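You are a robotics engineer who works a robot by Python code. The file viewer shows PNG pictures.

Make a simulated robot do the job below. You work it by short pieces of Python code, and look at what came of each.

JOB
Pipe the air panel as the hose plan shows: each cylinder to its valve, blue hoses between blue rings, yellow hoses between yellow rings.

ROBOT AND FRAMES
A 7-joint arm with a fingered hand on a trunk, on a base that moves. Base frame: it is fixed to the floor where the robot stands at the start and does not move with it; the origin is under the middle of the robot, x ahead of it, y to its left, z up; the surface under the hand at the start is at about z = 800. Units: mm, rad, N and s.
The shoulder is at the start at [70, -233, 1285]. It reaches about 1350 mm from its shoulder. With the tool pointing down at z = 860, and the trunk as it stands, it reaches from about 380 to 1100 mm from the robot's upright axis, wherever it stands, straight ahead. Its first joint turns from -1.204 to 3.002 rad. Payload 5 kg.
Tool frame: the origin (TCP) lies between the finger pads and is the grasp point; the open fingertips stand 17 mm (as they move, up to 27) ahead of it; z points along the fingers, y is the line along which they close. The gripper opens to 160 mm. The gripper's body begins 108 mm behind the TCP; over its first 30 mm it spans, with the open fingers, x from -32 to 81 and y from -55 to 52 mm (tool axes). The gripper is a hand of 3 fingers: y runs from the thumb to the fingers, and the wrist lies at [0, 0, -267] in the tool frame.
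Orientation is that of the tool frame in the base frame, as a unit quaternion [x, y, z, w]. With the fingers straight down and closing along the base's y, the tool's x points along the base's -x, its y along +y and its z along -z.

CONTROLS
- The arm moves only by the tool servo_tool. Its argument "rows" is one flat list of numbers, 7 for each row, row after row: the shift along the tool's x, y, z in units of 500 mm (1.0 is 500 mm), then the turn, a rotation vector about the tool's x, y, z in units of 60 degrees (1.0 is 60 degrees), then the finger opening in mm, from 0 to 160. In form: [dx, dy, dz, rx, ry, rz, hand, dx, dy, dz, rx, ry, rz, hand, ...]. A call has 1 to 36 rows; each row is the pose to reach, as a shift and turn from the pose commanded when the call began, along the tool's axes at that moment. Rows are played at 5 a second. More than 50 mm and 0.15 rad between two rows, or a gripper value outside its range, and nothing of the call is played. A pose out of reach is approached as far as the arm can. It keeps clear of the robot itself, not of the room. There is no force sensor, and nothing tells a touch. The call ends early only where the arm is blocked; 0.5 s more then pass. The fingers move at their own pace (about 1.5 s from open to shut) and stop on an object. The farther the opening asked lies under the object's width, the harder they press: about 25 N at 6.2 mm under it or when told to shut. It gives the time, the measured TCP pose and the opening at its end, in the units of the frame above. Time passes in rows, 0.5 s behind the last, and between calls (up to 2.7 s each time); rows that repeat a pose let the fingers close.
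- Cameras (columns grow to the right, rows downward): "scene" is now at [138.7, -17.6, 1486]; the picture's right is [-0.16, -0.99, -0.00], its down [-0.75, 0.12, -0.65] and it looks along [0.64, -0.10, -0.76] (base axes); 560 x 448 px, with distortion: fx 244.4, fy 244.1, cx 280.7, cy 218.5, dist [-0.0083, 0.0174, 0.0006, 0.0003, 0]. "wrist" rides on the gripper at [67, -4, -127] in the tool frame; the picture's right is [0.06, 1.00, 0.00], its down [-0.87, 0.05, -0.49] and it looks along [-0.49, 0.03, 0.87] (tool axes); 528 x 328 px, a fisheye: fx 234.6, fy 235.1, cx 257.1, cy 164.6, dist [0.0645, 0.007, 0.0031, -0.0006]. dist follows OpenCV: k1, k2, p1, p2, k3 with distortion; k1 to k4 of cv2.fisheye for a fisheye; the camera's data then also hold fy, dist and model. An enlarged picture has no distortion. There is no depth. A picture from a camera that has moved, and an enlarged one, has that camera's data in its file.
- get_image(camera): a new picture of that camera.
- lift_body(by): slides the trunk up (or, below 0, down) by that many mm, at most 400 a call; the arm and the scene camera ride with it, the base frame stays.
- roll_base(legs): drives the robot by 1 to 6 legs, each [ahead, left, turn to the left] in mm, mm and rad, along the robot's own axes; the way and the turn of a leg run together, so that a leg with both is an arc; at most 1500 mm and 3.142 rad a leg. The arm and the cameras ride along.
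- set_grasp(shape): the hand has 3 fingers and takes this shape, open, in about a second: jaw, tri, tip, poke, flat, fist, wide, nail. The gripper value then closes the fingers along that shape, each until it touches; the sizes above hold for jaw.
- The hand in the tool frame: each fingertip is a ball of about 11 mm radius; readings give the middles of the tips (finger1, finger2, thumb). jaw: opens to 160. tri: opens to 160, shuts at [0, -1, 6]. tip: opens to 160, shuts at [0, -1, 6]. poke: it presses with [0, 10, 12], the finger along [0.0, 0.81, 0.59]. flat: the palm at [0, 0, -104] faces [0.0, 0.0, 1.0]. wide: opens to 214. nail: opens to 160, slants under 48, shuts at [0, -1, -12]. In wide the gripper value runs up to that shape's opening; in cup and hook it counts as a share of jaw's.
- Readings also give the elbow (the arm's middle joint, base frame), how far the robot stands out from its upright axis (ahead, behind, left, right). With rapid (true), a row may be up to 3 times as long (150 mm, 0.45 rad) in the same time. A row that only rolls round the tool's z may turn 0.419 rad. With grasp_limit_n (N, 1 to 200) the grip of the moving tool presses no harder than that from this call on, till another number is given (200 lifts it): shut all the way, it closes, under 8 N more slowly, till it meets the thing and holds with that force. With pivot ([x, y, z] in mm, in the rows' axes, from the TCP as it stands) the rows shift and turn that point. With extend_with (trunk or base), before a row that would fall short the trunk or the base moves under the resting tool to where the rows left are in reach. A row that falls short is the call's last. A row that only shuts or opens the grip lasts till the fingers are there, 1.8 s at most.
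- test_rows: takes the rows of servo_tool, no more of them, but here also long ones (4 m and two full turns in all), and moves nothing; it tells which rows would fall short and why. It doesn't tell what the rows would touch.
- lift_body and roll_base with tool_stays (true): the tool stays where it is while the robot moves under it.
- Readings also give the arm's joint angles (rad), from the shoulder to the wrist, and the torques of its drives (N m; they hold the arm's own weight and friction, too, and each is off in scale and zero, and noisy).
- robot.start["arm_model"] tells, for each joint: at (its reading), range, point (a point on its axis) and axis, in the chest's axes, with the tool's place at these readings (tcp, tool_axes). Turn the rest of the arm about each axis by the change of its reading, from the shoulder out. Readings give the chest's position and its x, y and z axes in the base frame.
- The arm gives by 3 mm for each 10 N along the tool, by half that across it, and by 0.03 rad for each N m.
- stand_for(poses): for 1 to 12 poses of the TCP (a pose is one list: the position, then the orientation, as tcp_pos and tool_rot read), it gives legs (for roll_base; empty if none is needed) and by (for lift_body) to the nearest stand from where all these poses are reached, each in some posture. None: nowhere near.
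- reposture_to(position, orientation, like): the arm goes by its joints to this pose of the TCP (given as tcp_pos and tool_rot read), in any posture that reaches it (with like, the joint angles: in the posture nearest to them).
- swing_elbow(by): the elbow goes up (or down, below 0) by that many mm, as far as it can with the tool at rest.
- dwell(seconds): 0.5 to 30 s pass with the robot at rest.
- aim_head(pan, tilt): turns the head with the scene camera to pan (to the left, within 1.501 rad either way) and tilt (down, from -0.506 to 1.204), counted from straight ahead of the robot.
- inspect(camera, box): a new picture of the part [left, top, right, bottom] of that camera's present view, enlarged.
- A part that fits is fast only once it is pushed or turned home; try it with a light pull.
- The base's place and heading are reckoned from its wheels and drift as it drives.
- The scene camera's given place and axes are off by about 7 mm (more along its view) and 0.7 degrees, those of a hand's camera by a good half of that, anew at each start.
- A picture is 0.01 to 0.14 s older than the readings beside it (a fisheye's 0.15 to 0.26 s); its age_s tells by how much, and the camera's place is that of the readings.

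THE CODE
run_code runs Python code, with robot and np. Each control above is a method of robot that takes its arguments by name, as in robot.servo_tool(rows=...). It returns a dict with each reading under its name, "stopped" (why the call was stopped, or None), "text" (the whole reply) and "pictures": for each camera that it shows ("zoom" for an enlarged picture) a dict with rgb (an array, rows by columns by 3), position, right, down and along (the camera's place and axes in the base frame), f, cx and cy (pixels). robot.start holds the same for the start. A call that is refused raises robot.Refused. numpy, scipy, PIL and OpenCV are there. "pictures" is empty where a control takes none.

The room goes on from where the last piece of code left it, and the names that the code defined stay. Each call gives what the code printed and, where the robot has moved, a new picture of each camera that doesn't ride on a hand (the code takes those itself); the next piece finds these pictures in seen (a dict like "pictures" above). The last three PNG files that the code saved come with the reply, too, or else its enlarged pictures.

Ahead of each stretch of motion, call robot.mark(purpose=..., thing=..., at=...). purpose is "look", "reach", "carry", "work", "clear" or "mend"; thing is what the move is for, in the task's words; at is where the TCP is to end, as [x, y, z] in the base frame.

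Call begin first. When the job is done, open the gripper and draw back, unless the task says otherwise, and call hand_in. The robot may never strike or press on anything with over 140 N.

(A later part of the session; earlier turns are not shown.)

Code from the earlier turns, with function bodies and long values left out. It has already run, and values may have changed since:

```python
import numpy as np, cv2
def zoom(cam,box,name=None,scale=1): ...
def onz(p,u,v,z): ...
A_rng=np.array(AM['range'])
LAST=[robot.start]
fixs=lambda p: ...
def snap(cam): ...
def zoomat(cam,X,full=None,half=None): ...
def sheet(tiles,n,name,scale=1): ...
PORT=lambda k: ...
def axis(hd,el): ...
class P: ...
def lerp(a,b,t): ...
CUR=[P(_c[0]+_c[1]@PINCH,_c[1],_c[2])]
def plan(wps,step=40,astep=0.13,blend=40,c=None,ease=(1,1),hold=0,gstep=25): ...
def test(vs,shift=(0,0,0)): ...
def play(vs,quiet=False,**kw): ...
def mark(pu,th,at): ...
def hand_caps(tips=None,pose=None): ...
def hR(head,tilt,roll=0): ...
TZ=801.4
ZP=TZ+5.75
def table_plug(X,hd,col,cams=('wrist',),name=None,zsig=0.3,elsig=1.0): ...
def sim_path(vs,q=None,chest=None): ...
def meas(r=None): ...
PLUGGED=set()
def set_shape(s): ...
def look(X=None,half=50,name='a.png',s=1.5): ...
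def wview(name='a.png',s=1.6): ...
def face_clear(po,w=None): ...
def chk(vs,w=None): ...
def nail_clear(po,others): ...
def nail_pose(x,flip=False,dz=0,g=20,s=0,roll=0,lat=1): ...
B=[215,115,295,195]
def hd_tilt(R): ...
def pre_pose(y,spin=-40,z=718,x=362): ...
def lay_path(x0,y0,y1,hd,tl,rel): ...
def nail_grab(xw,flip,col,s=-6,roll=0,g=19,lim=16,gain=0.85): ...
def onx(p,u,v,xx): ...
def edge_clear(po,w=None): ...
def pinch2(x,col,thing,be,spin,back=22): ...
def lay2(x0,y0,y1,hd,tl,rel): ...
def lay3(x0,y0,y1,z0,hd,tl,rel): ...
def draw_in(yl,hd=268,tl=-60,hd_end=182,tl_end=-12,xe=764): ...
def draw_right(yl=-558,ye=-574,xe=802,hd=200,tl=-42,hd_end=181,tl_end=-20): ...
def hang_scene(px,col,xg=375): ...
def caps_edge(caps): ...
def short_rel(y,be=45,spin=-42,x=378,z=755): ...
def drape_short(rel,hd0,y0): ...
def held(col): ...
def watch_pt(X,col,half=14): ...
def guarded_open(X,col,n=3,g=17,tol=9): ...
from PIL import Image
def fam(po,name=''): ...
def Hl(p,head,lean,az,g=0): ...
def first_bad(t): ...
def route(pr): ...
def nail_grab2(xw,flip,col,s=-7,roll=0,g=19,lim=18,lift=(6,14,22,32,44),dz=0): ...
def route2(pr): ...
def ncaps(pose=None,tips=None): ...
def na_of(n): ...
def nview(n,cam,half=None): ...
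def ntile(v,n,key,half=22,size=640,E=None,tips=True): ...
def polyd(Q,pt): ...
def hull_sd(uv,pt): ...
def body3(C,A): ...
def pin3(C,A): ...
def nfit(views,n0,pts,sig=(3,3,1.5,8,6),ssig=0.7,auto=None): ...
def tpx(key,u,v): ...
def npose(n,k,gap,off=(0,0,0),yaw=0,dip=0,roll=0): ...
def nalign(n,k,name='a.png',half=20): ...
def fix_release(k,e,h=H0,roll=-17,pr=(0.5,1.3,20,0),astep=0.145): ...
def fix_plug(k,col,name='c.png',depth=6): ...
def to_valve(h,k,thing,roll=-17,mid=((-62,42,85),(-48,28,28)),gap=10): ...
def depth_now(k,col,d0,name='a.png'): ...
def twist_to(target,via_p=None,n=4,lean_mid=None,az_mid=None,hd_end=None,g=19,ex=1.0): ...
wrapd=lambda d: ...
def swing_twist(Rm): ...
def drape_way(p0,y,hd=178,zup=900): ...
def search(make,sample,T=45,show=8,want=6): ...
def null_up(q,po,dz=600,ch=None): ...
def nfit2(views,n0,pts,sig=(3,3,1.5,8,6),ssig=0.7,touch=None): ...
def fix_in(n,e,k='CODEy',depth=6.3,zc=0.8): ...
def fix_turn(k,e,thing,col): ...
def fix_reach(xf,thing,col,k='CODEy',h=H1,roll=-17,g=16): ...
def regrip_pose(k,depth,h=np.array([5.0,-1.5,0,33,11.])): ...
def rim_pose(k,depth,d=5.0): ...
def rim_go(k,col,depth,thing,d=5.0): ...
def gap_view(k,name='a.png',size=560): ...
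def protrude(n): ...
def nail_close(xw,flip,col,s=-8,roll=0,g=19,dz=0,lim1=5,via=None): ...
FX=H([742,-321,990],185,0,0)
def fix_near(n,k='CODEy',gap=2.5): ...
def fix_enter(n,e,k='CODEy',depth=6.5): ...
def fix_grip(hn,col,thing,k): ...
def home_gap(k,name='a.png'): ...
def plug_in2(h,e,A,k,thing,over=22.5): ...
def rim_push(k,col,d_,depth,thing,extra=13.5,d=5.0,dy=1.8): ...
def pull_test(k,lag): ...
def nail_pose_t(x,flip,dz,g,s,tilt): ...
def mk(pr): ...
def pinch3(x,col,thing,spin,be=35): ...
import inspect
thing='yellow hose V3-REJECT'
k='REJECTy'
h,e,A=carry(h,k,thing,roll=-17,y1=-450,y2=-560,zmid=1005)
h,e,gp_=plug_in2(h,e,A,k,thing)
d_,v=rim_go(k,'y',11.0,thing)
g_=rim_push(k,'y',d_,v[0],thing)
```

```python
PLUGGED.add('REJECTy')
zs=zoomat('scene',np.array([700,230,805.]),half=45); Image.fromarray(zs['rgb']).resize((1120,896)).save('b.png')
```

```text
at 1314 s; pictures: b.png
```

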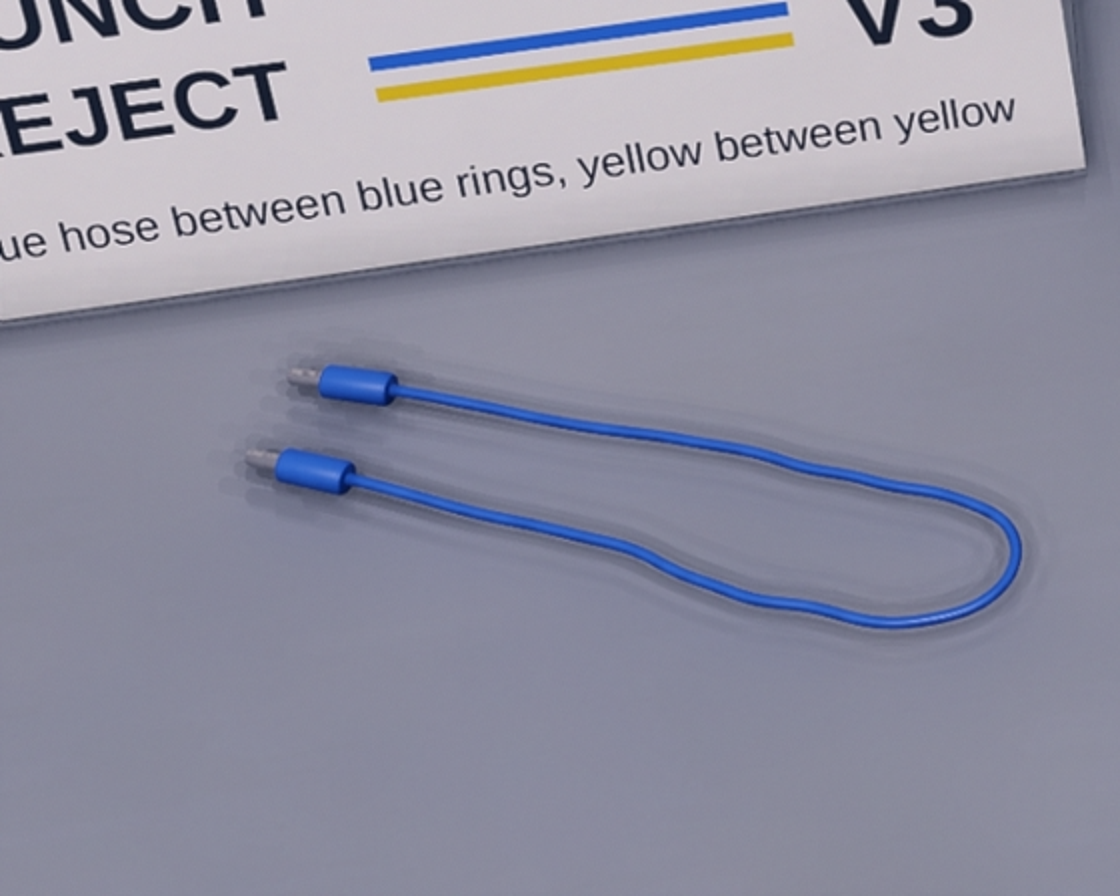

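```python
zf=fixs(zs)
for nm,(u,v) in dict(pA=(358,385),pAtip=(290,374),pArear=(397,390),pB=(315,472),pBtip=(248,458),pBrear=(352,480),U=(1017,550)).items():
    print(nm,onz(zf,u/2,v/2,ZP))
for nm,(u,v) in dict(s1=(0,322),s2=(1086,168)).items(): print(nm,onz(zf,u/2,v/2,TZ))
S=fixs(snap('scene'))
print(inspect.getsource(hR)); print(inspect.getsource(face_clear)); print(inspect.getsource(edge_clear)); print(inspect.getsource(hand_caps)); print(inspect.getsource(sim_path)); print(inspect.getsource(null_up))
zs2=zoomat('scene',np.array([800,280,900.]),half=80); Image.fromarray(zs2['rgb']).resize((1120,896)).save('b.png')
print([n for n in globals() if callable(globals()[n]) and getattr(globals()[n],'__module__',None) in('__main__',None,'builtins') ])
```

```text
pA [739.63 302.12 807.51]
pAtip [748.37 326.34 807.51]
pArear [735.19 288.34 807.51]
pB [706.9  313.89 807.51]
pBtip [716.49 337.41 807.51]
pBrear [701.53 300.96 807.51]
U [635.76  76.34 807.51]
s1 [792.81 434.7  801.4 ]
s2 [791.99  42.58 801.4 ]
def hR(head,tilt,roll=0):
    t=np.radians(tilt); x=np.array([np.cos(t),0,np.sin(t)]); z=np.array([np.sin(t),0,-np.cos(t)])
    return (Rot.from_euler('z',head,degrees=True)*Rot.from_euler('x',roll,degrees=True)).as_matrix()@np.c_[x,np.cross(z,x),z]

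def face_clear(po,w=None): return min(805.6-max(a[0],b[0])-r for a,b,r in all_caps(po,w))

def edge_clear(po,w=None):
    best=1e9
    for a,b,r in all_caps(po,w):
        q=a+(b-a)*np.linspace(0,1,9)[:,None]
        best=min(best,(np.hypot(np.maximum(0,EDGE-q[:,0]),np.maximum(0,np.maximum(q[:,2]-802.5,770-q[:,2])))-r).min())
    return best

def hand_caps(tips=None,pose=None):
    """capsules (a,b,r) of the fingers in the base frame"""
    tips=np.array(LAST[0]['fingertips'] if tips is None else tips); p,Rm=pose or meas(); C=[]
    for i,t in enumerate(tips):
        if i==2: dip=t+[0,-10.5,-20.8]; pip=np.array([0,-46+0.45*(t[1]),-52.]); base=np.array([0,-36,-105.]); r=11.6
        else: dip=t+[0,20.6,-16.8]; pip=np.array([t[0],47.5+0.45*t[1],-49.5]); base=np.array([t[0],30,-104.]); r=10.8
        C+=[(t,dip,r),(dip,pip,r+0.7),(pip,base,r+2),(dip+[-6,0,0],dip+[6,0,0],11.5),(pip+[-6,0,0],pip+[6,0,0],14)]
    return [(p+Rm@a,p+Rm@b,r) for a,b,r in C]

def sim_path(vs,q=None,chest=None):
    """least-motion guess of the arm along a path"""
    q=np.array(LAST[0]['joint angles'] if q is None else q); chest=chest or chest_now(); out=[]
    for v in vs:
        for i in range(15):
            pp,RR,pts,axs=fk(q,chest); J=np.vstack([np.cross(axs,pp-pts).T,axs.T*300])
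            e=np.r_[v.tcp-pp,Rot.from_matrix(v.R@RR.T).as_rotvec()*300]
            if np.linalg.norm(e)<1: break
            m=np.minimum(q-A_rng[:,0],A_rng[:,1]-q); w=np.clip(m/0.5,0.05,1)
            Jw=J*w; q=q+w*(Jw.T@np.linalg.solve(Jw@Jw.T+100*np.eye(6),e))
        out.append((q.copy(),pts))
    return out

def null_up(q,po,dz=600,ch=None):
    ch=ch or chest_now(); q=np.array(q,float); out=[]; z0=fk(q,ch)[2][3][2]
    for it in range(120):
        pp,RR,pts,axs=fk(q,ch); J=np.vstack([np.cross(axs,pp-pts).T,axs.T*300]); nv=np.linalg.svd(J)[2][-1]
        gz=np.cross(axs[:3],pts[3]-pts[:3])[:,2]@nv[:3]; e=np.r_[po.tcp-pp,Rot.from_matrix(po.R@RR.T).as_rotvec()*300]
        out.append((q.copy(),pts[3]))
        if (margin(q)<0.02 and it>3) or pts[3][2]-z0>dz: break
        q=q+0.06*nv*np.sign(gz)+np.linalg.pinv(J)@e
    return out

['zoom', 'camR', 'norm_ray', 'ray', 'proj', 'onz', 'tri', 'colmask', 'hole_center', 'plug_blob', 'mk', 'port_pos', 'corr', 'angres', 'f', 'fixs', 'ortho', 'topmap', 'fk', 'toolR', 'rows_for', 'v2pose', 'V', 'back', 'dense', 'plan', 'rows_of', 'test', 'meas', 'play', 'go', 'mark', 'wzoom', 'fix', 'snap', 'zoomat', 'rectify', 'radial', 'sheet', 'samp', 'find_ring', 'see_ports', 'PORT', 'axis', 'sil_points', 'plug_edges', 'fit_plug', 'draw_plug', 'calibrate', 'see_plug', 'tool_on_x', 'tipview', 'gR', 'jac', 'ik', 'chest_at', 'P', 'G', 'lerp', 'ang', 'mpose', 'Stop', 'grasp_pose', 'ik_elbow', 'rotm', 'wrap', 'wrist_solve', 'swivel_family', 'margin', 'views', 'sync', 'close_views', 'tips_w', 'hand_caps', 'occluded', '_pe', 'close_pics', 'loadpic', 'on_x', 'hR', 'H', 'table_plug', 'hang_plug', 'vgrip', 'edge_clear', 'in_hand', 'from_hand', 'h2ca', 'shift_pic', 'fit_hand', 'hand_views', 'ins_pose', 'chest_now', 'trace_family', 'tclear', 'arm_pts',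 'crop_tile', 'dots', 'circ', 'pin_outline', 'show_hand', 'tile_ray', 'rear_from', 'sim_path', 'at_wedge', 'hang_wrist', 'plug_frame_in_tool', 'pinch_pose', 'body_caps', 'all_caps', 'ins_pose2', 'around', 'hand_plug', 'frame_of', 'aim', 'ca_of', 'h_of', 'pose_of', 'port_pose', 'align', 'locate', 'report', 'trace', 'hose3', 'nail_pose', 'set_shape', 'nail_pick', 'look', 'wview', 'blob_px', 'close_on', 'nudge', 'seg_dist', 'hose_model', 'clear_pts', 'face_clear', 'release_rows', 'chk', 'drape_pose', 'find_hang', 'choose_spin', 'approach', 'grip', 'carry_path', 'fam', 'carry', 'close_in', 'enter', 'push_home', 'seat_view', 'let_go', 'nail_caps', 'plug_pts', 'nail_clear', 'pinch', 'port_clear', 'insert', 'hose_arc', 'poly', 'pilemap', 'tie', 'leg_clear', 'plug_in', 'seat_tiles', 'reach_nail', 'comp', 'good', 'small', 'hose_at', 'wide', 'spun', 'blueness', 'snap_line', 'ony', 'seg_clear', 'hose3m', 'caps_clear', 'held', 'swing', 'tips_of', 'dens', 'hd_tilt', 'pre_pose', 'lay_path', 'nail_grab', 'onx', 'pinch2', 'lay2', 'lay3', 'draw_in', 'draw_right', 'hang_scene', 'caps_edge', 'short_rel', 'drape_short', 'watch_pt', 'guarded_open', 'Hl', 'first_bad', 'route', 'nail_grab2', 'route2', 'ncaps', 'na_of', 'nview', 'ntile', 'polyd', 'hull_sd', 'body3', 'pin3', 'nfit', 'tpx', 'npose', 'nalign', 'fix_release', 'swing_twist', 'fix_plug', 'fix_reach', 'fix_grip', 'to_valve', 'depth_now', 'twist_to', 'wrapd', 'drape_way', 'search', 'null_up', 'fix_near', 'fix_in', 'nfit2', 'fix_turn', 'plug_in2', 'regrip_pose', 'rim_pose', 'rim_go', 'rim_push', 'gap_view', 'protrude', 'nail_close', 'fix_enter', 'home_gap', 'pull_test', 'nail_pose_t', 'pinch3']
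at 1314 s; pictures: b.png
```

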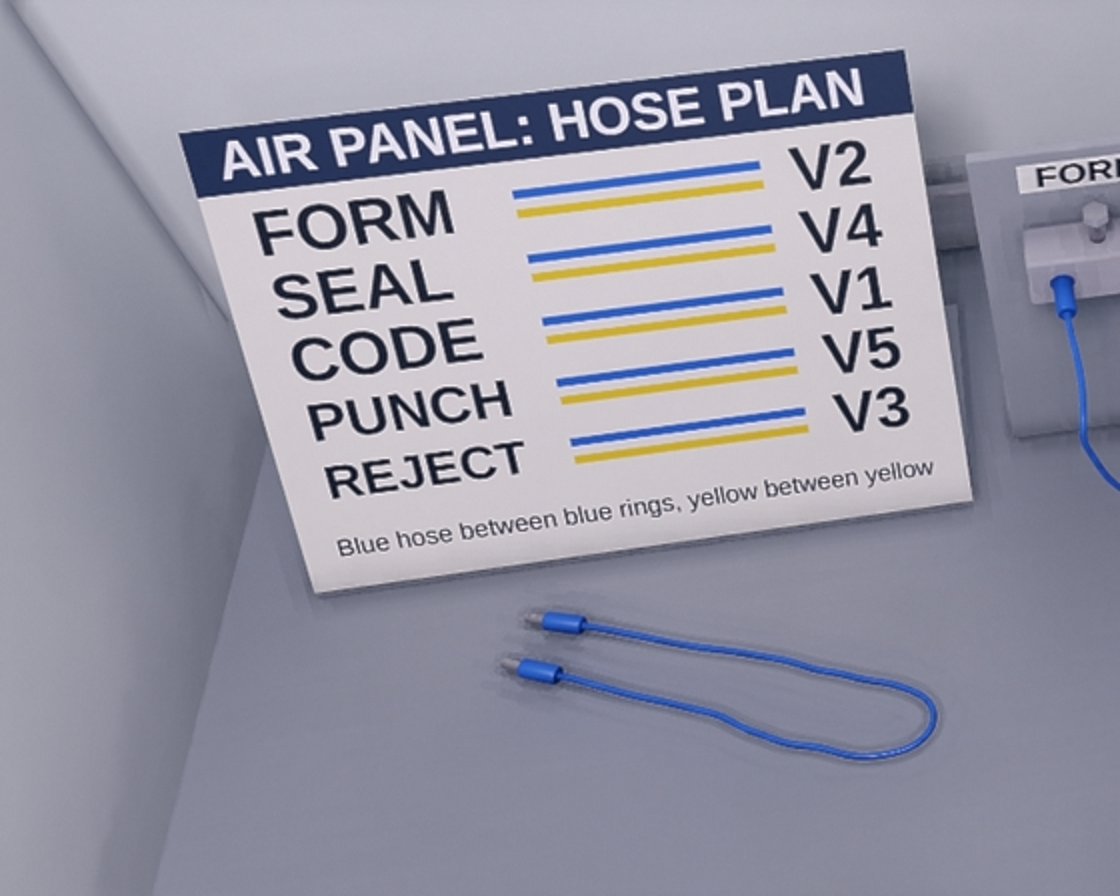

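```python
print(A_rng, LAST[0]['joint angles'])
Image.fromarray(snap('wrist')['rgb']).save('a.png')
```

```text
[[-1.15  2.97]
 [-0.4   2.57]
 [-2.57  2.57]
 [ 0.03  2.51]
 [-1.47  1.47]
 [-2.01  2.01]
 [-3.    3.  ]] [-0.145, 0.454, 0.166, 1.909, -0.136, -0.787, 2.323]
at 1314 s; pictures: a.png
```

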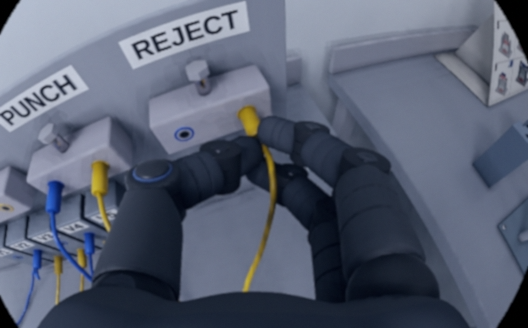

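```python
def way(c,target,h0,h1,via,n=6,lm=0,am=0,ex=1.0,g=19,hx=1.0):
    hh0,l0,a0=swing_twist(c.R); hh1,l1,a1=swing_twist(target.R)
    if l1<3: a1=a0
    if l0<3: a0=a1
    hh0=h0+wrapd(hh0-h0); hh1=h1+wrapd(hh1-h1); W=[]; via=np.array(via,float).reshape(-1,3)
    for s in np.arange(1,n)/n:
        Q=np.vstack([c.p,via,target.p])
        while len(Q)>1: Q=(1-s)*Q[:-1]+s*Q[1:]
        W.append(Hl(Q[0],hh0+(hh1-hh0)*s**hx,l0+(l1-l0)*s**ex+lm*np.sin(np.pi*s),a0+wrapd(a1-a0)*s+am*np.sin(np.pi*s*0.75),g))
    return W+[target]
def rim_release(lag,dy=-15,up=70):
    c=CUR[0].mv([-lag,0,0]); return [CUR[0].mv([-0.5*lag,0,0],g=0),c.mv([-1,0,0],g=6),c.mv([-7,0,0],g=14),c.mv([-15,dy*0.2,5],g=26),c.mv([-22,dy*0.5,22],g=42),c.mv([-30,dy*0.85,46],g=50),c.mv([-38,dy,up-8],g=50),c.mv([-42,dy,up],g=50)]
print(swing_twist(CUR[0].R), swing_twist(FX.R))
xB=np.array([706.9,313.9,ZP,68,0]); hov=nail_pose(xB,True,dz=45,g=19,s=-5); print(swing_twist(hov.R),hov.p)
rel=rim_release(12.3); rng=np.random.default_rng(1)
def mk1(pr):
    W=way(rel[-1],hov.mv([-10,-10,40]),0,248,[[pr[0],-350,pr[1]],[pr[2],150,pr[3]]],7,pr[4],pr[5],pr[6],hx=pr[7])
    return [rel+plan(W+[hov],c=rel[-1],astep=0.145,step=46,hold=0)]
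smp=lambda:[rng.uniform(580,700),rng.uniform(1080,1300),rng.uniform(580,700),rng.uniform(1000,1250),rng.uniform(-15,20),rng.uniform(0,70),rng.uniform(0.8,2),rng.uniform(0.8,1.3)]
ok=search(mk1,smp,T=40,want=5)
Image.fromarray(snap('wrist')['rgb']).save('a.png')
```

```text
(np.float64(-25.710705811412282), np.float64(60.47921151357408), np.float64(-15.65039724967135)) (np.float64(-175.00000000000003), np.float64(0.0), 0.0)
(np.float64(-112.00000000000001), np.float64(0.0), 0.0) [704.1  309.64 845.9 ]
(99, (99, ''), [43], array([ 695.4 , 1239.45,  644.95, 1069.22,   -9.38,   67.89,    1.42,    0.86]))
(99, (99, ''), [44], array([ 641.42, 1289.1 ,  597.3 , 1237.16,   -4.09,   29.63,    1.79,    1.  ]))
(99, (99, ''), [44], array([ 645.95, 1086.06,  670.42, 1134.54,   -3.46,   55.19,    1.16,    1.03]))
(99, (99, ''), [44], array([ 654.82, 1250.87,  653.56, 1229.32,  -13.61,   37.  ,    1.35,    0.83]))
(99, (99, ''), [44], array([ 656.96, 1267.58,  651.15, 1065.02,   14.4 ,   35.66,    1.41,    1.18]))
(18, (18, 'the arm would meet the'), [44], array([ 596.09, 1168.68,  604.41, 1065.58,   11.26,   19.63,    1.38,    1.29]))
6 tried
at 1314 s; pictures: scene, a.png
```

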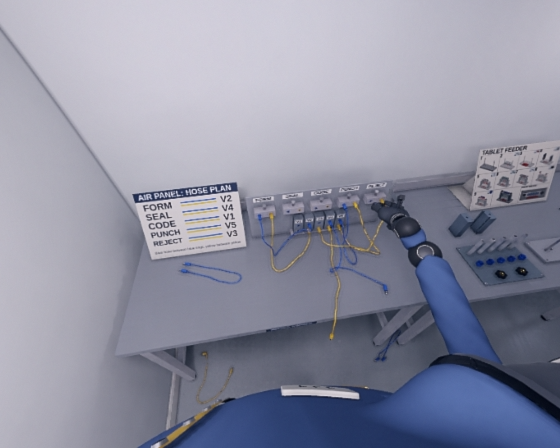

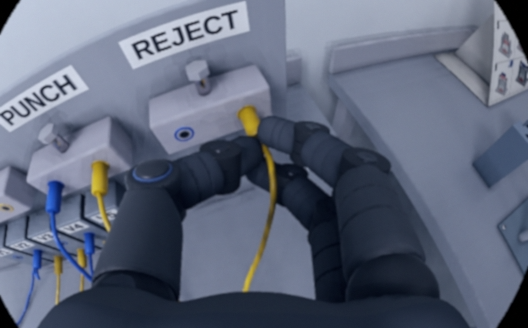

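```python
pr=ok[2]; print(pr)
mark('clear',thing,rel[-1]); play(rel,grasp_limit_n=40)
thing='blue hose V3-REJECT'
W=way(rel[-1],hov.mv([-10,-10,40]),0,248,[[pr[0],-350,pr[1]],[pr[2],150,pr[3]]],7,pr[4],pr[5],pr[6],hx=pr[7])
vs=plan(W+[hov],c=P(CUR[0].p,CUR[0].R,160),astep=0.145,step=46,hold=0)
print(chk(vs), face_clear(CUR[0],160))
for v in vs[::3]: print(v.p,v.g,np.round(swing_twist(v.R)))
print(test(vs+[hov.mv([0,0,-45]),hov.mv([-22,9,-45])]))
look(PORT('REJECTy')-[40,-40,40],40)
```

```text
[ 645.95 1086.06  670.42 1134.54   -3.46   55.19    1.16    1.03]
t 1316.1 n 8 pinch [ 726.47 -570.55 1051.98] err [-1.    0.95 -1.93] [-0.03  0.09  0.08] w 49.3 q [-0.21  0.5   0.29  2.07 -0.32 -0.87  2.49] elb [   3. -512. 1056.] 
n 37 face 34 edge 26 wrist 260 q [ 1.1  -0.22 -1.57  0.92 -1.36 -0.43 -0.1 ] every row is in reach
True 30.028646982057374
[ 725.46 -563.81 1054.88] 150.15347485629115 [-23.  60. -14.]
[ 711.4  -509.97 1061.66] 81.22779885032931 [-5. 57. -5.]
[ 695.78 -438.97 1069.51] 19.369549209452714 [18. 51.  5.]
[ 683.84 -348.83 1076.51] 19.0 [44. 45. 16.]
[ 676.9  -256.12 1078.86] 19.0 [69. 40. 25.]
[ 672.56 -163.31 1077.77] 19.0 [94. 33. 32.]
[ 671.88  -72.65 1069.77] 19.0 [118.  28.  37.]
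[ 673.25   13.19 1054.58] 19.0 [143.  22.  40.]
[ 676.07   95.09 1033.83] 19.0 [167.  17.  40.]
[ 680.7   165.86 1000.44] 19.0 [-169.   12.   41.]
[685.87 229.89 960.22] 19.0 [-145.    7.   37.]
[691.78 280.02 906.82] 19.0 [-121.    2.   49.]
[704.1  309.64 845.9 ] 19.0 [-112.    0.    0.]
every row is in reach
at 1316 s; pictures: scene, a.png
```

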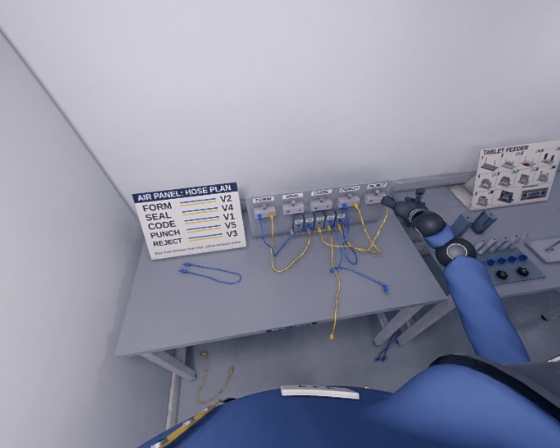

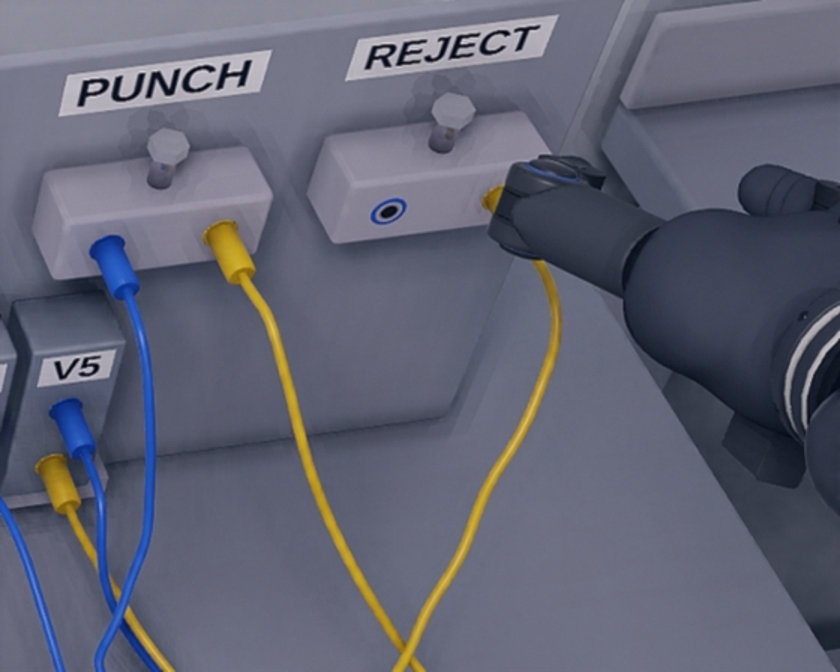

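```python
vs=plan(W+[hov],c=P(CUR[0].p,CUR[0].R,160),astep=0.149,step=48,hold=0,gstep=40); print(len(vs))
assert test(vs).startswith('every')
mark('reach',thing,hov.mv([0,0,-45])); set_shape('nail'); play(vs,grasp_limit_n=18); print(LAST[0]['fingertips'])
wview('a.png',1.6)
xw=table_plug(xB[:3],68,'b',name='b.png')
xA=table_plug([739.6,302,ZP],71,'b',name='c.png')
```

```text
35
t 1325.2 n 35 pinch [703.98 310.91 846.02] err [-0.12  1.27  0.12] [ 0.02  0.02 -0.07] w 19.6 q [ 1.31 -0.25 -1.99  1.04 -1.14 -0.04  0.15] elb [ 583.  -57. 1388.] 
[[15.2, 20.0, -11.6], [-14.9, 19.8, -11.3], [-0.4, -22.5, -13.2]]
plug [708.89 313.4  808.    67.32  -0.34] [52] 1.52
plug [739.21 295.15 807.4   75.37  15.95] [31] 2.6
at 1325 s; pictures: scene, a.png, b.png, c.png
```

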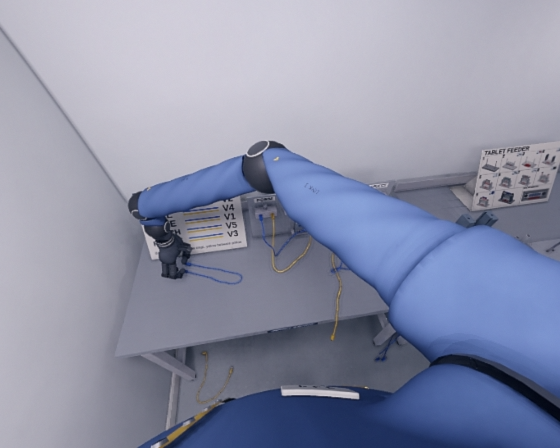

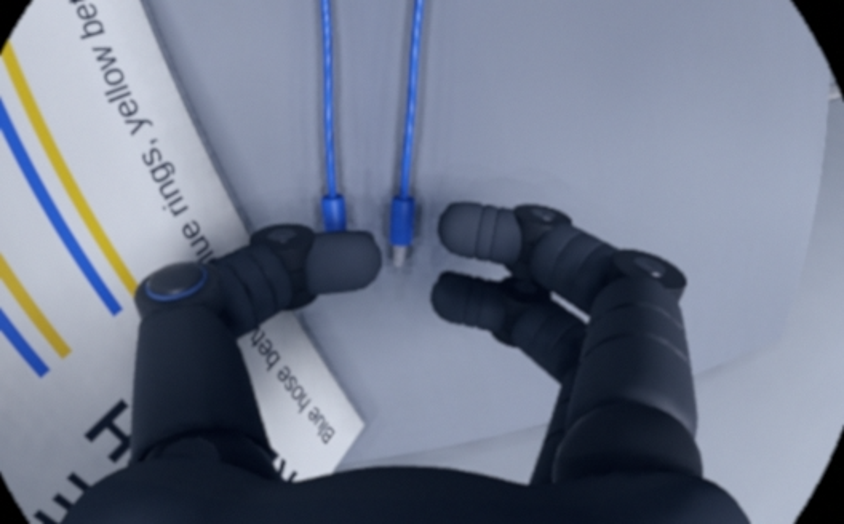

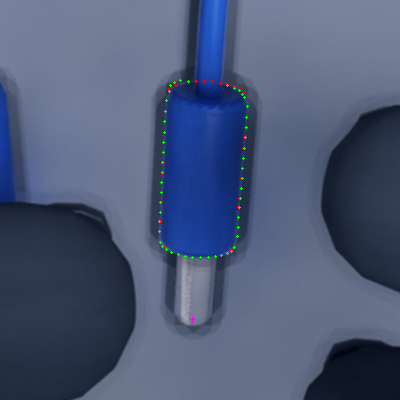

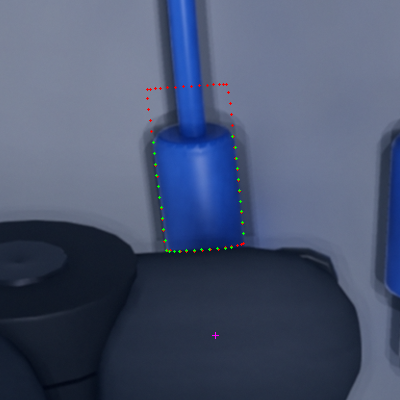

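```python
a=axis(xw[3],0); xw[:3]+=a*0.6; u=hR(xw[3]+180,0)[:,1]; print(u)
XP={'A':np.array([741.3,301.6,ZP,71]),'B':xw}
e0=meas()[0]-CUR[0].p; print(e0)
def npz(sh,dz,g,roll,s=-4.5):
    x=xw.copy(); x[:3]+=u*sh; return nail_pose(x,True,dz=dz,g=g,s=s,roll=roll).mv(-e0*0.6)
W=[npz(0,24,18,4),npz(0.5,9,17,5),npz(1,5.5,17,5),npz(10,4,17,4),npz(20,2.5,17,1),npz(27,1.5,17,0)]
print([nail_clear(w,['A']) for w in W])
vs=plan(W,step=11,blend=4,gstep=6); print(len(vs),test(vs))
play(vs); print(LAST[0]['fingertips'])
x2=xw.copy(); x2[:3]+=u*25
x2=table_plug(x2[:3],xw[3],'b',name='b.png'); Image.fromarray(zoom('wrist',B)['rgb']).save('a.png'); wview('c.png',1.6)
p,Rm=meas(); print(Rm.T@(x2[:3]-p))
```

```text
[-0.92  0.39  0.  ]
[-0.12  1.27  0.12]
[{'A': np.float64(19.3)}, {'A': np.float64(6.8)}, {'A': np.float64(3.9)}, {'A': np.float64(5.5)}, {'A': np.float64(4.7)}, {'A': np.float64(6.9)}]
8 every row is in reach
t 1327.2 n 8 pinch [680.86 319.42 800.68] err [-0.76 -0.42 -1.65] [0.1  0.07 0.18] w 18.0 q [ 1.25 -0.28 -2.02  1.   -1.11 -0.08  0.15] elb [ 570.  -48. 1354.] 
[[14.8, 19.1, -11.8], [-15.2, 18.5, -12.3], [0.5, -20.9, -13.1]]
plug [687.79 320.79 807.63  69.89  -3.6 ] [42] 2.23
[-3.93 -5.86 -6.96]
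at 1327 s; pictures: scene, b.png, a.png, c.png
```

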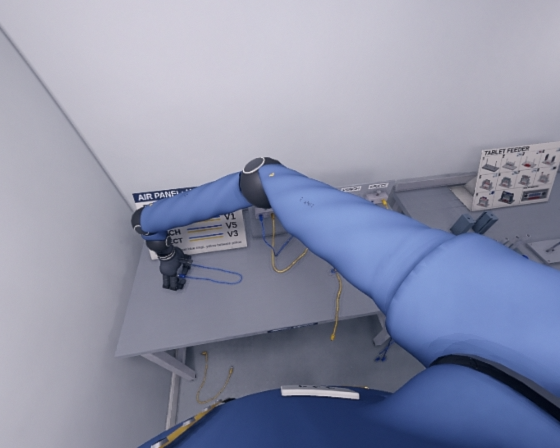

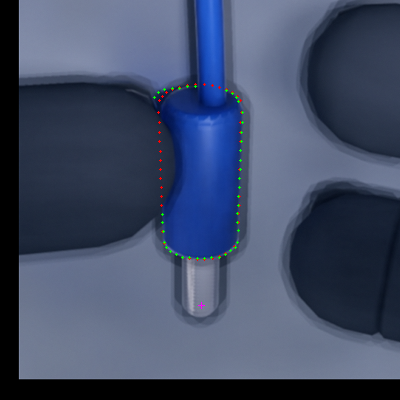

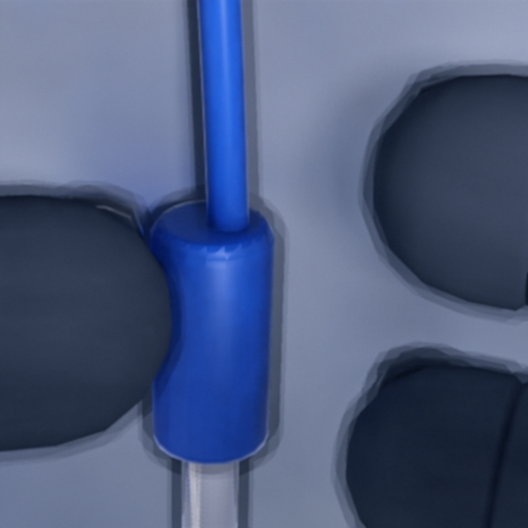

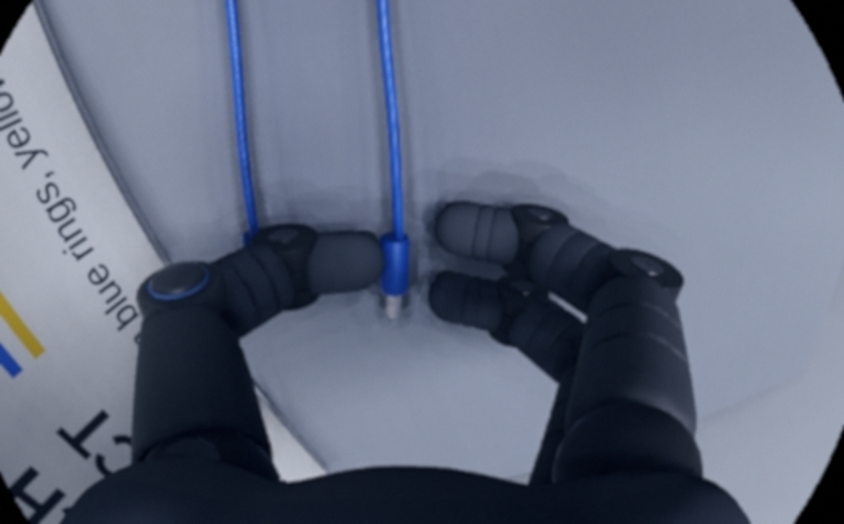

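```python
c=CUR[0]; pk=c.mv(c.R@np.array([2.8,-4.3,-0.1]))
play([lerp(c,pk,0.6),pk],quiet=True); t0=zoom('wrist',B)['rgb']; print(meas()[0])
play([pk.mv([0,0,0],g=0)],grasp_limit_n=5,quiet=True); t1=zoom('wrist',B)['rgb']; print('closed',LAST[0]['fingertips'])
play([pk.mv([0,0,0.3],g=0),pk.mv([0,0,0.6],g=0)],grasp_limit_n=12,quiet=True); t2=zoom('wrist',B)['rgb']; print('firm',LAST[0]['fingertips'])
sheet([cv2.resize(t,(400,400)) for t in(t0,t1,t2)],3,'b.png')
```

```text
[684.7  315.89 801.89]
closed [[15.2, 6.8, -10.6], [-14.7, 12.4, -10.2], [0.1, -17.3, -13.5]]
firm [[14.8, 6.2, -12.3], [-14.5, 11.5, -12.3], [0.2, -14.4, -13.6]]
at 1330 s; pictures: scene, b.png
```

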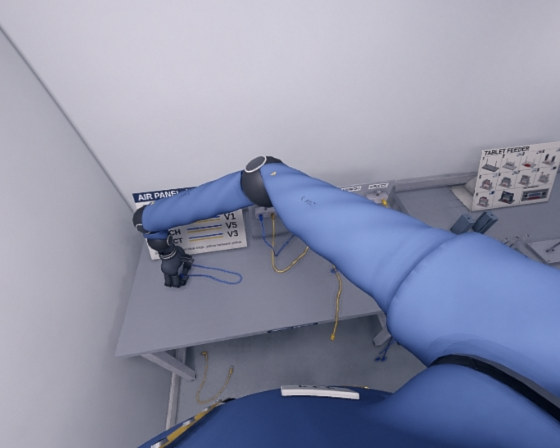

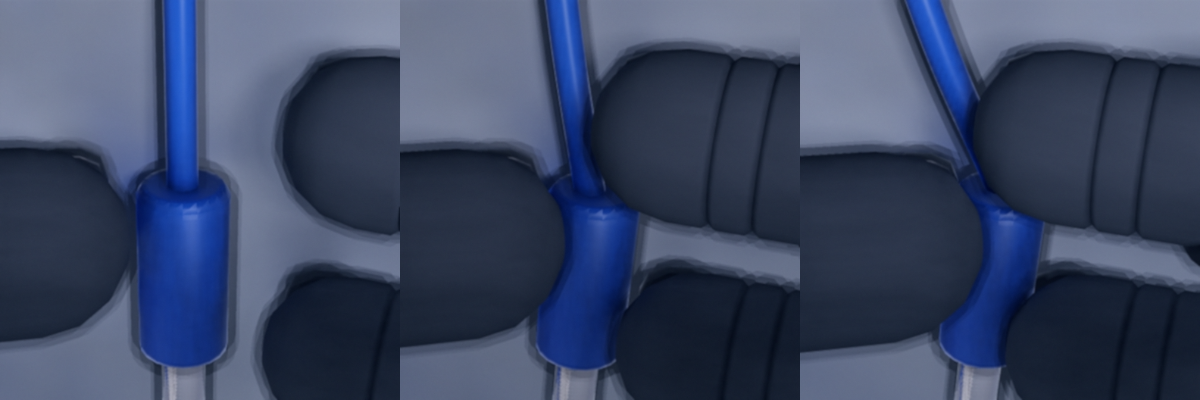

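```python
def mkR(pr):
    l1,l2,l3,l4,l5,az,az2,xd,yd=pr; c=CUR[0]
    W=[c.mv([0,0,40]),Hl([670,270,1000],245,l1*0.4,az),Hl([640,200,1300],238,l1,az),Hl([xd+10,60,1345],228,l2,az),Hl([xd,yd,1325],215,l3,az2),Hl([xd+25,yd-70,1235],205,l4,az2),Hl([670,-290,1090],195,l5,az2),FX]
    return [plan(W,c=P(c.p,c.R,0),step=46,astep=0.14,blend=70,hold=2)]
smp=lambda:[rng.uniform(5,40),rng.uniform(0,45),rng.uniform(0,40),rng.uniform(0,35),rng.uniform(0,20),rng.uniform(20,80),rng.uniform(30,100),rng.uniform(535,560),rng.uniform(-170,-90)]
ok=search(mkR,smp,T=50,want=6)
Image.fromarray(zoom('wrist',B)['rgb']).save('a.png')
```

```text
(99, (99, ''), [32], array([  35.14,   39.44,   18.88,    9.59,    0.14,   58.74,   80.39,  555.89, -147.45]))
(99, (99, ''), [32], array([  12.53,   28.77,   32.2 ,   33.73,    3.01,   48.93,   92.63,  545.57, -122.84]))
(99, (99, ''), [32], array([   5.2 ,   11.81,   16.85,    3.71,   12.66,   42.83,   80.77,  551.35, -135.5 ]))
(99, (99, ''), [32], array([   7.56,   11.6 ,   30.53,   24.43,    2.57,   42.57,   59.46,  551.62, -133.53]))
(99, (99, ''), [33], array([  34.09,    2.82,   33.02,    5.76,    7.5 ,   39.  ,   78.39,  539.46, -138.3 ]))
(99, (99, ''), [33], array([  35.36,   28.45,   32.41,   11.96,   10.87,   31.78,   99.73,  541.08, -149.45]))
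(19, (19, 'joint 4 at its end (1 '), [33], array([   5.86,   30.31,   36.76,   28.94,   17.71,   59.62,   47.19,  554.21, -153.07]))
(18, (18, 'joint 4 at its end (1 '), [32], array([  10.18,   36.88,   27.33,   27.55,    3.83,   68.14,   43.39,  537.04, -101.58]))
8 tried
at 1330 s; pictures: scene, a.png
```

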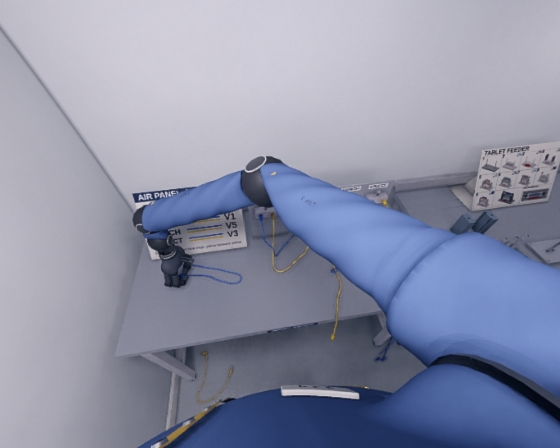

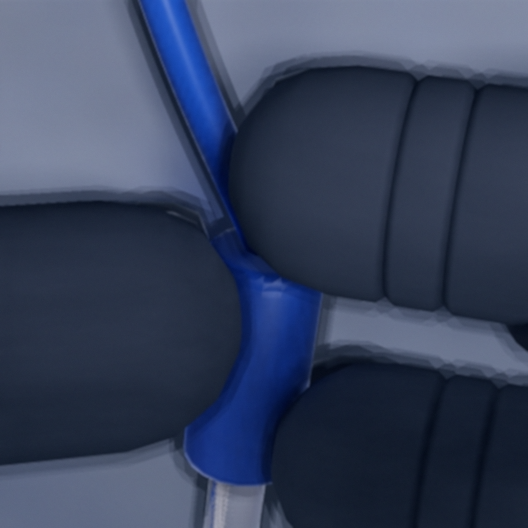

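```python
pr=[7,12,20,14,6,43,75,551,-135]; l1,l2,l3,l4,l5,az,az2,xd,yd=pr; c=CUR[0]
WA=[c.mv([0,0,40]),Hl([670,270,1000],245,l1*0.4,az),Hl([640,200,1300],238,l1,az),Hl([xd+10,60,1345],228,l2,az),Hl([xd,yd+30,1335],216,l3,az2)]
WB=[Hl([xd+20,yd-55,1245],206,l4,az2),Hl([670,-290,1090],195,l5,az2),FX]
va=[c.mv([0,0,3],g=0),c.mv([0,0,9],g=0)]+plan(WA,c=c.mv([0,0,9],g=0),step=44,astep=0.14,blend=70,hold=1); vb=plan(WB,c=va[-1],step=36,blend=60,hold=2)
t=test(va+vb); print(len(va),len(vb),t); assert t.startswith('every')
mark('carry',thing,FX); play(va,grasp_limit_n=19); print(LAST[0]['fingertips'])
wview('a.png',1.6); look(np.array([550,-100,1000.]),110,'b.png',1.8)
```

```text
24 17 every row is in reach
t 1336.0 n 24 pinch [ 552.86 -103.58 1332.86] err [ 1.86  1.42 -2.14] [0.08 0.2  0.06] w 0.0 q [ 2.01  0.87 -1.75  2.4  -1.13  0.22  0.99] elb [ 428. -640. 1703.] 
[[14.3, 4.3, -12.3], [-14.7, 10.6, -11.4], [0.2, -14.4, -13.6]]
at 1337 s; pictures: scene, a.png, b.png
```

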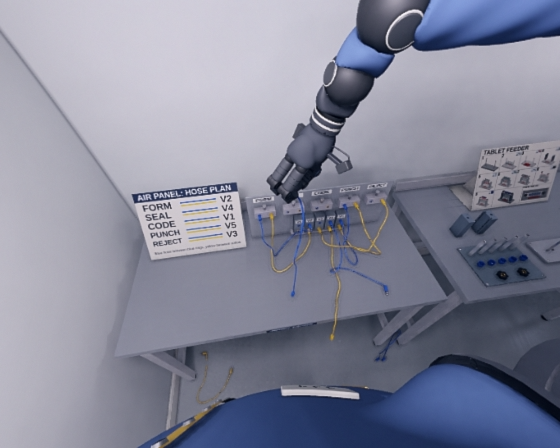

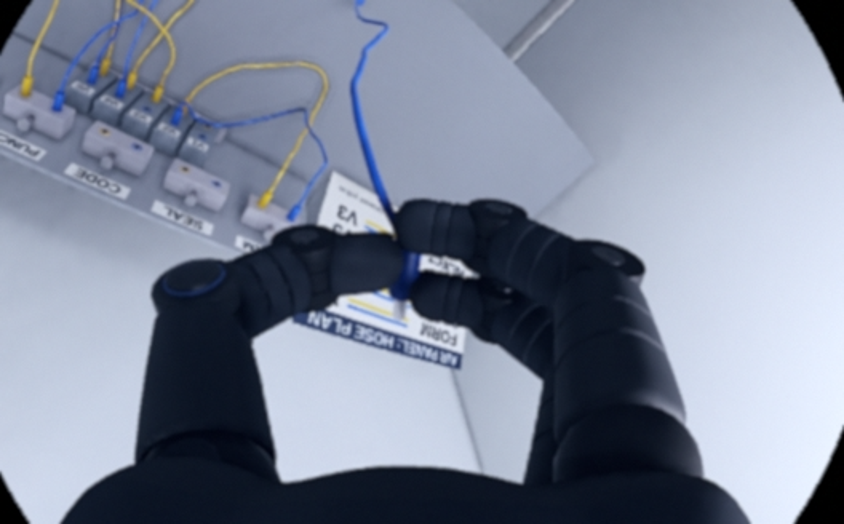

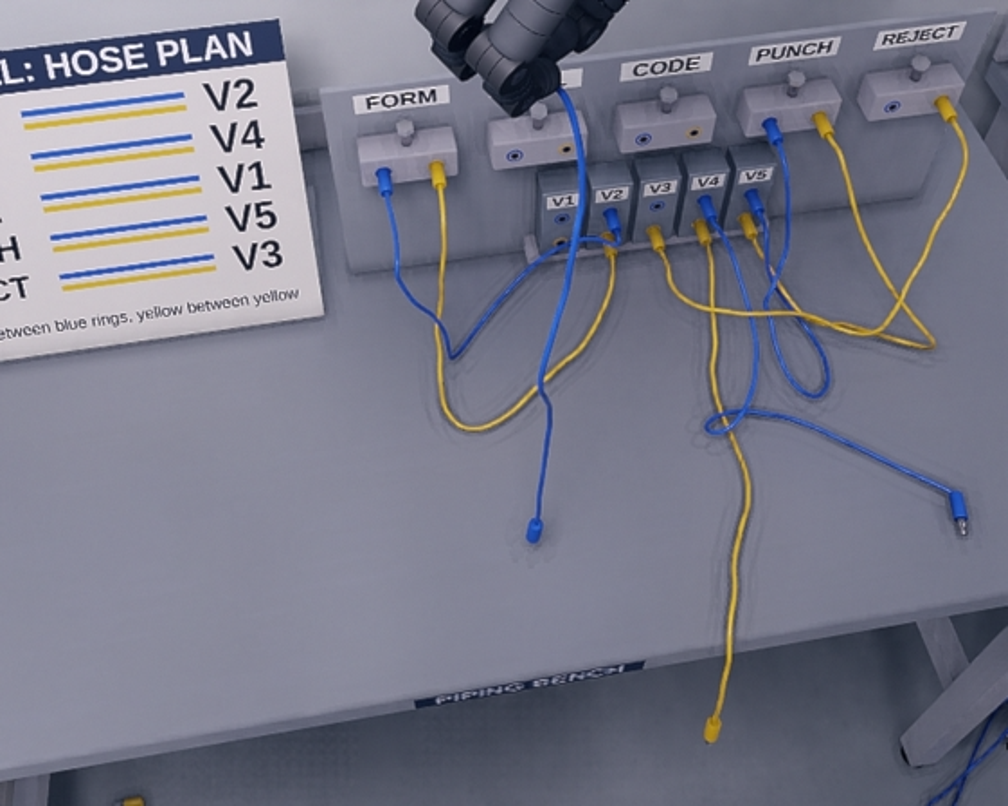

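```python
WB=[Hl([612,-205,1290],208,16,65),Hl([685,-285,1215],198,10,50),Hl([718,-315,1090],190,4,50),FX]
vb=plan(WB,step=36,blend=60,hold=2); t=test(vb); print(len(vb),t, min(face_clear(v,19) for v in vb)); assert t.startswith('every')
play(vb); print(LAST[0]['fingertips'])
n0=np.array([-6.6,-0.7,-5.6,5.5,3]); vw=nview(n0,'wrist'); vsn=nview(n0,'scene')
sheet([ntile(vw,n0,'w'),ntile(vsn,n0,'s')],2,'a.png'); look(np.array([600,-250,850.]),90,'b.png',1.8)
```

```text
18 every row is in reach 12.752212076330238
t 1343.2 n 18 pinch [ 741.01 -320.95  988.43] err [-0.99  0.05 -1.57] [0.11 0.16 0.1 ] w 0.0 q [ 1.61  0.79 -2.05  1.75 -1.12 -0.05  0.85] elb [ 489. -608. 1543.] 
[[14.3, 4.3, -12.3], [-14.7, 10.6, -11.4], [0.2, -14.4, -13.6]]
at 1343 s; pictures: scene, a.png, b.png
```

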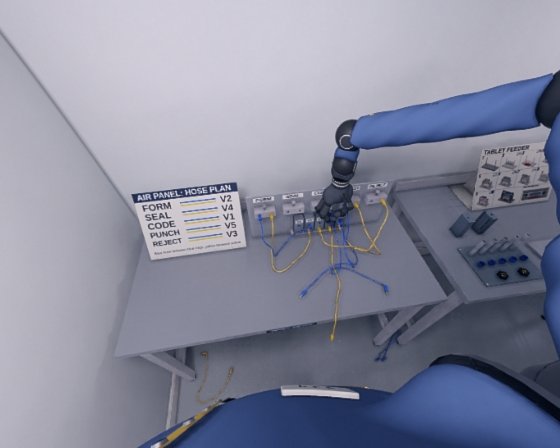

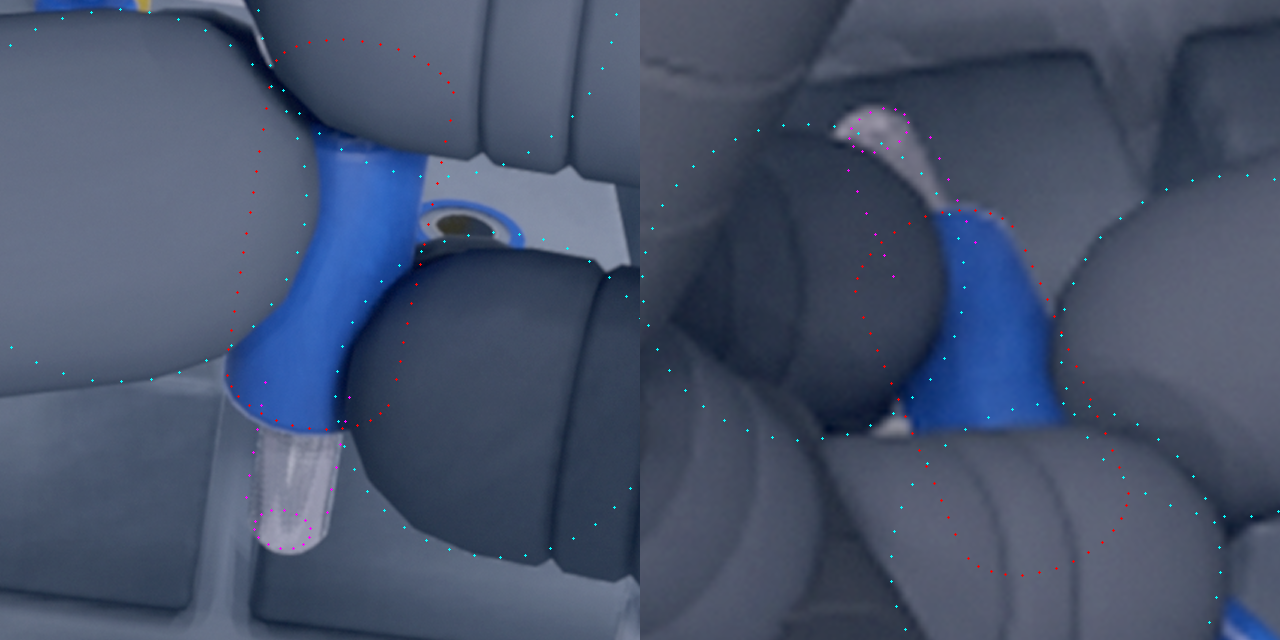

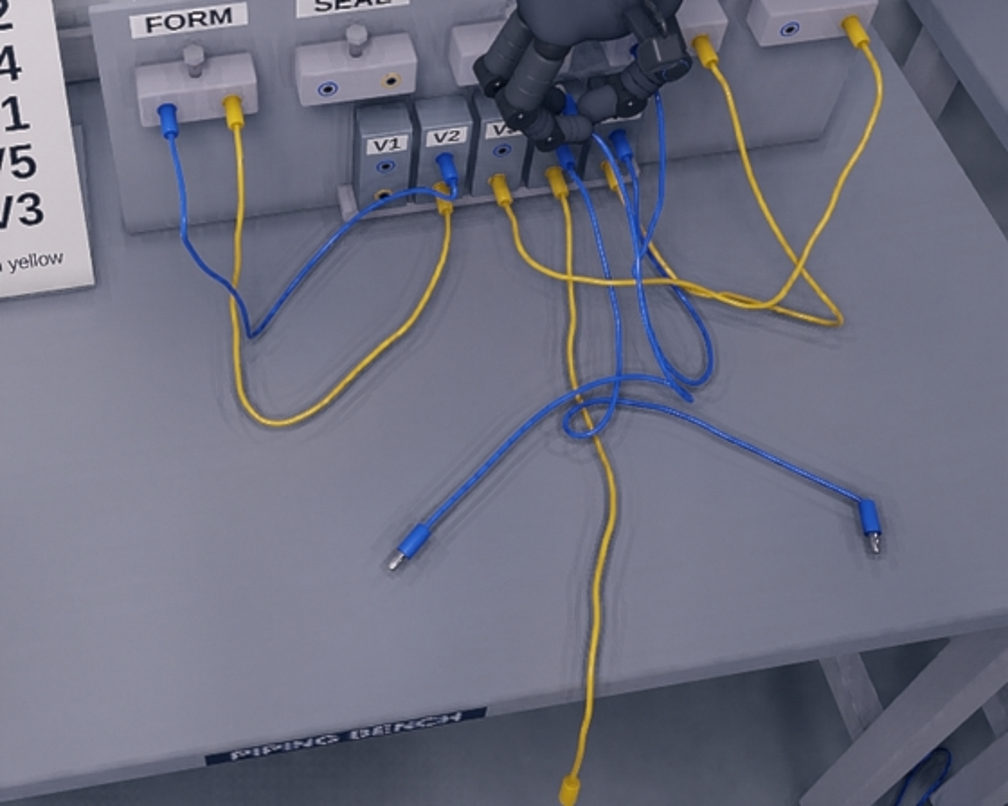

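```python
pts=[(0,'b',*tpx('w',u,v)) for u,v in[(226,372),(232,398),(252,418),(280,431),(310,434),(338,432),(427,160),(423,200),(418,235)]]
pts+=[(0,'p',*tpx('w',u,v)) for u,v in[(256,450),(254,490),(255,525),(270,548),(290,555),(312,549),(326,530),(334,490),(340,450)]]
pts+=[(1,'p',*tpx('s',u,v)) for u,v in[(195,130),(205,115),(232,104),(258,112),(275,130),(290,160),(304,192)]]
pts+=[(1,'b',*tpx('s',u,v)) for u,v in[(320,204),(345,209),(365,222),(385,255),(405,305),(420,405),(266,385),(272,425)]]
n=nfit2([vw,vsn],n0,pts,sig=(3,3,0.6,8,4),ssig=2.5)
sheet([ntile(vw,n,'w',size=500),ntile(vsn,n,'s',size=500)],2,'b.png')
e,A,vw2=fix_near(n)
```

```text
n [-7.33 -1.25 -5.29  3.27  3.07  0.26 -0.04] sd [0.44 0.06 0.6  0.23 0.45] rms 1.72 tip [-33.25  -2.73  -3.9 ]
rings ['CODEy', 'CODEb', 'V3b', 'REJECTb'] hand shift [-0.03  0.07 -0.55] turn [-0.08  0.17  0.01] rms 0.38
true - commanded [-1.02  0.12 -2.12]
every row is in reach
t 1344.9 n 8 pinch [ 769.29 -320.14  980.15] err [-1.28  0.84 -2.58] [ 0.07 -0.08 -0.06] w 0.0 q [ 1.6   0.78 -2.06  1.71 -1.08 -0.09  0.86] elb [ 495. -606. 1532.] 
rings ['CODEy', 'SEALb', 'V1y', 'REJECTb'] hand shift [ 1.62 -0.28 -0.56] turn [-0.    0.03 -0.03] rms 0.51
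tip - hole [-1.56  0.44 -1.54] axis [ 1. -0.  0.]
at 1345 s; pictures: scene, b.png, a.png
```

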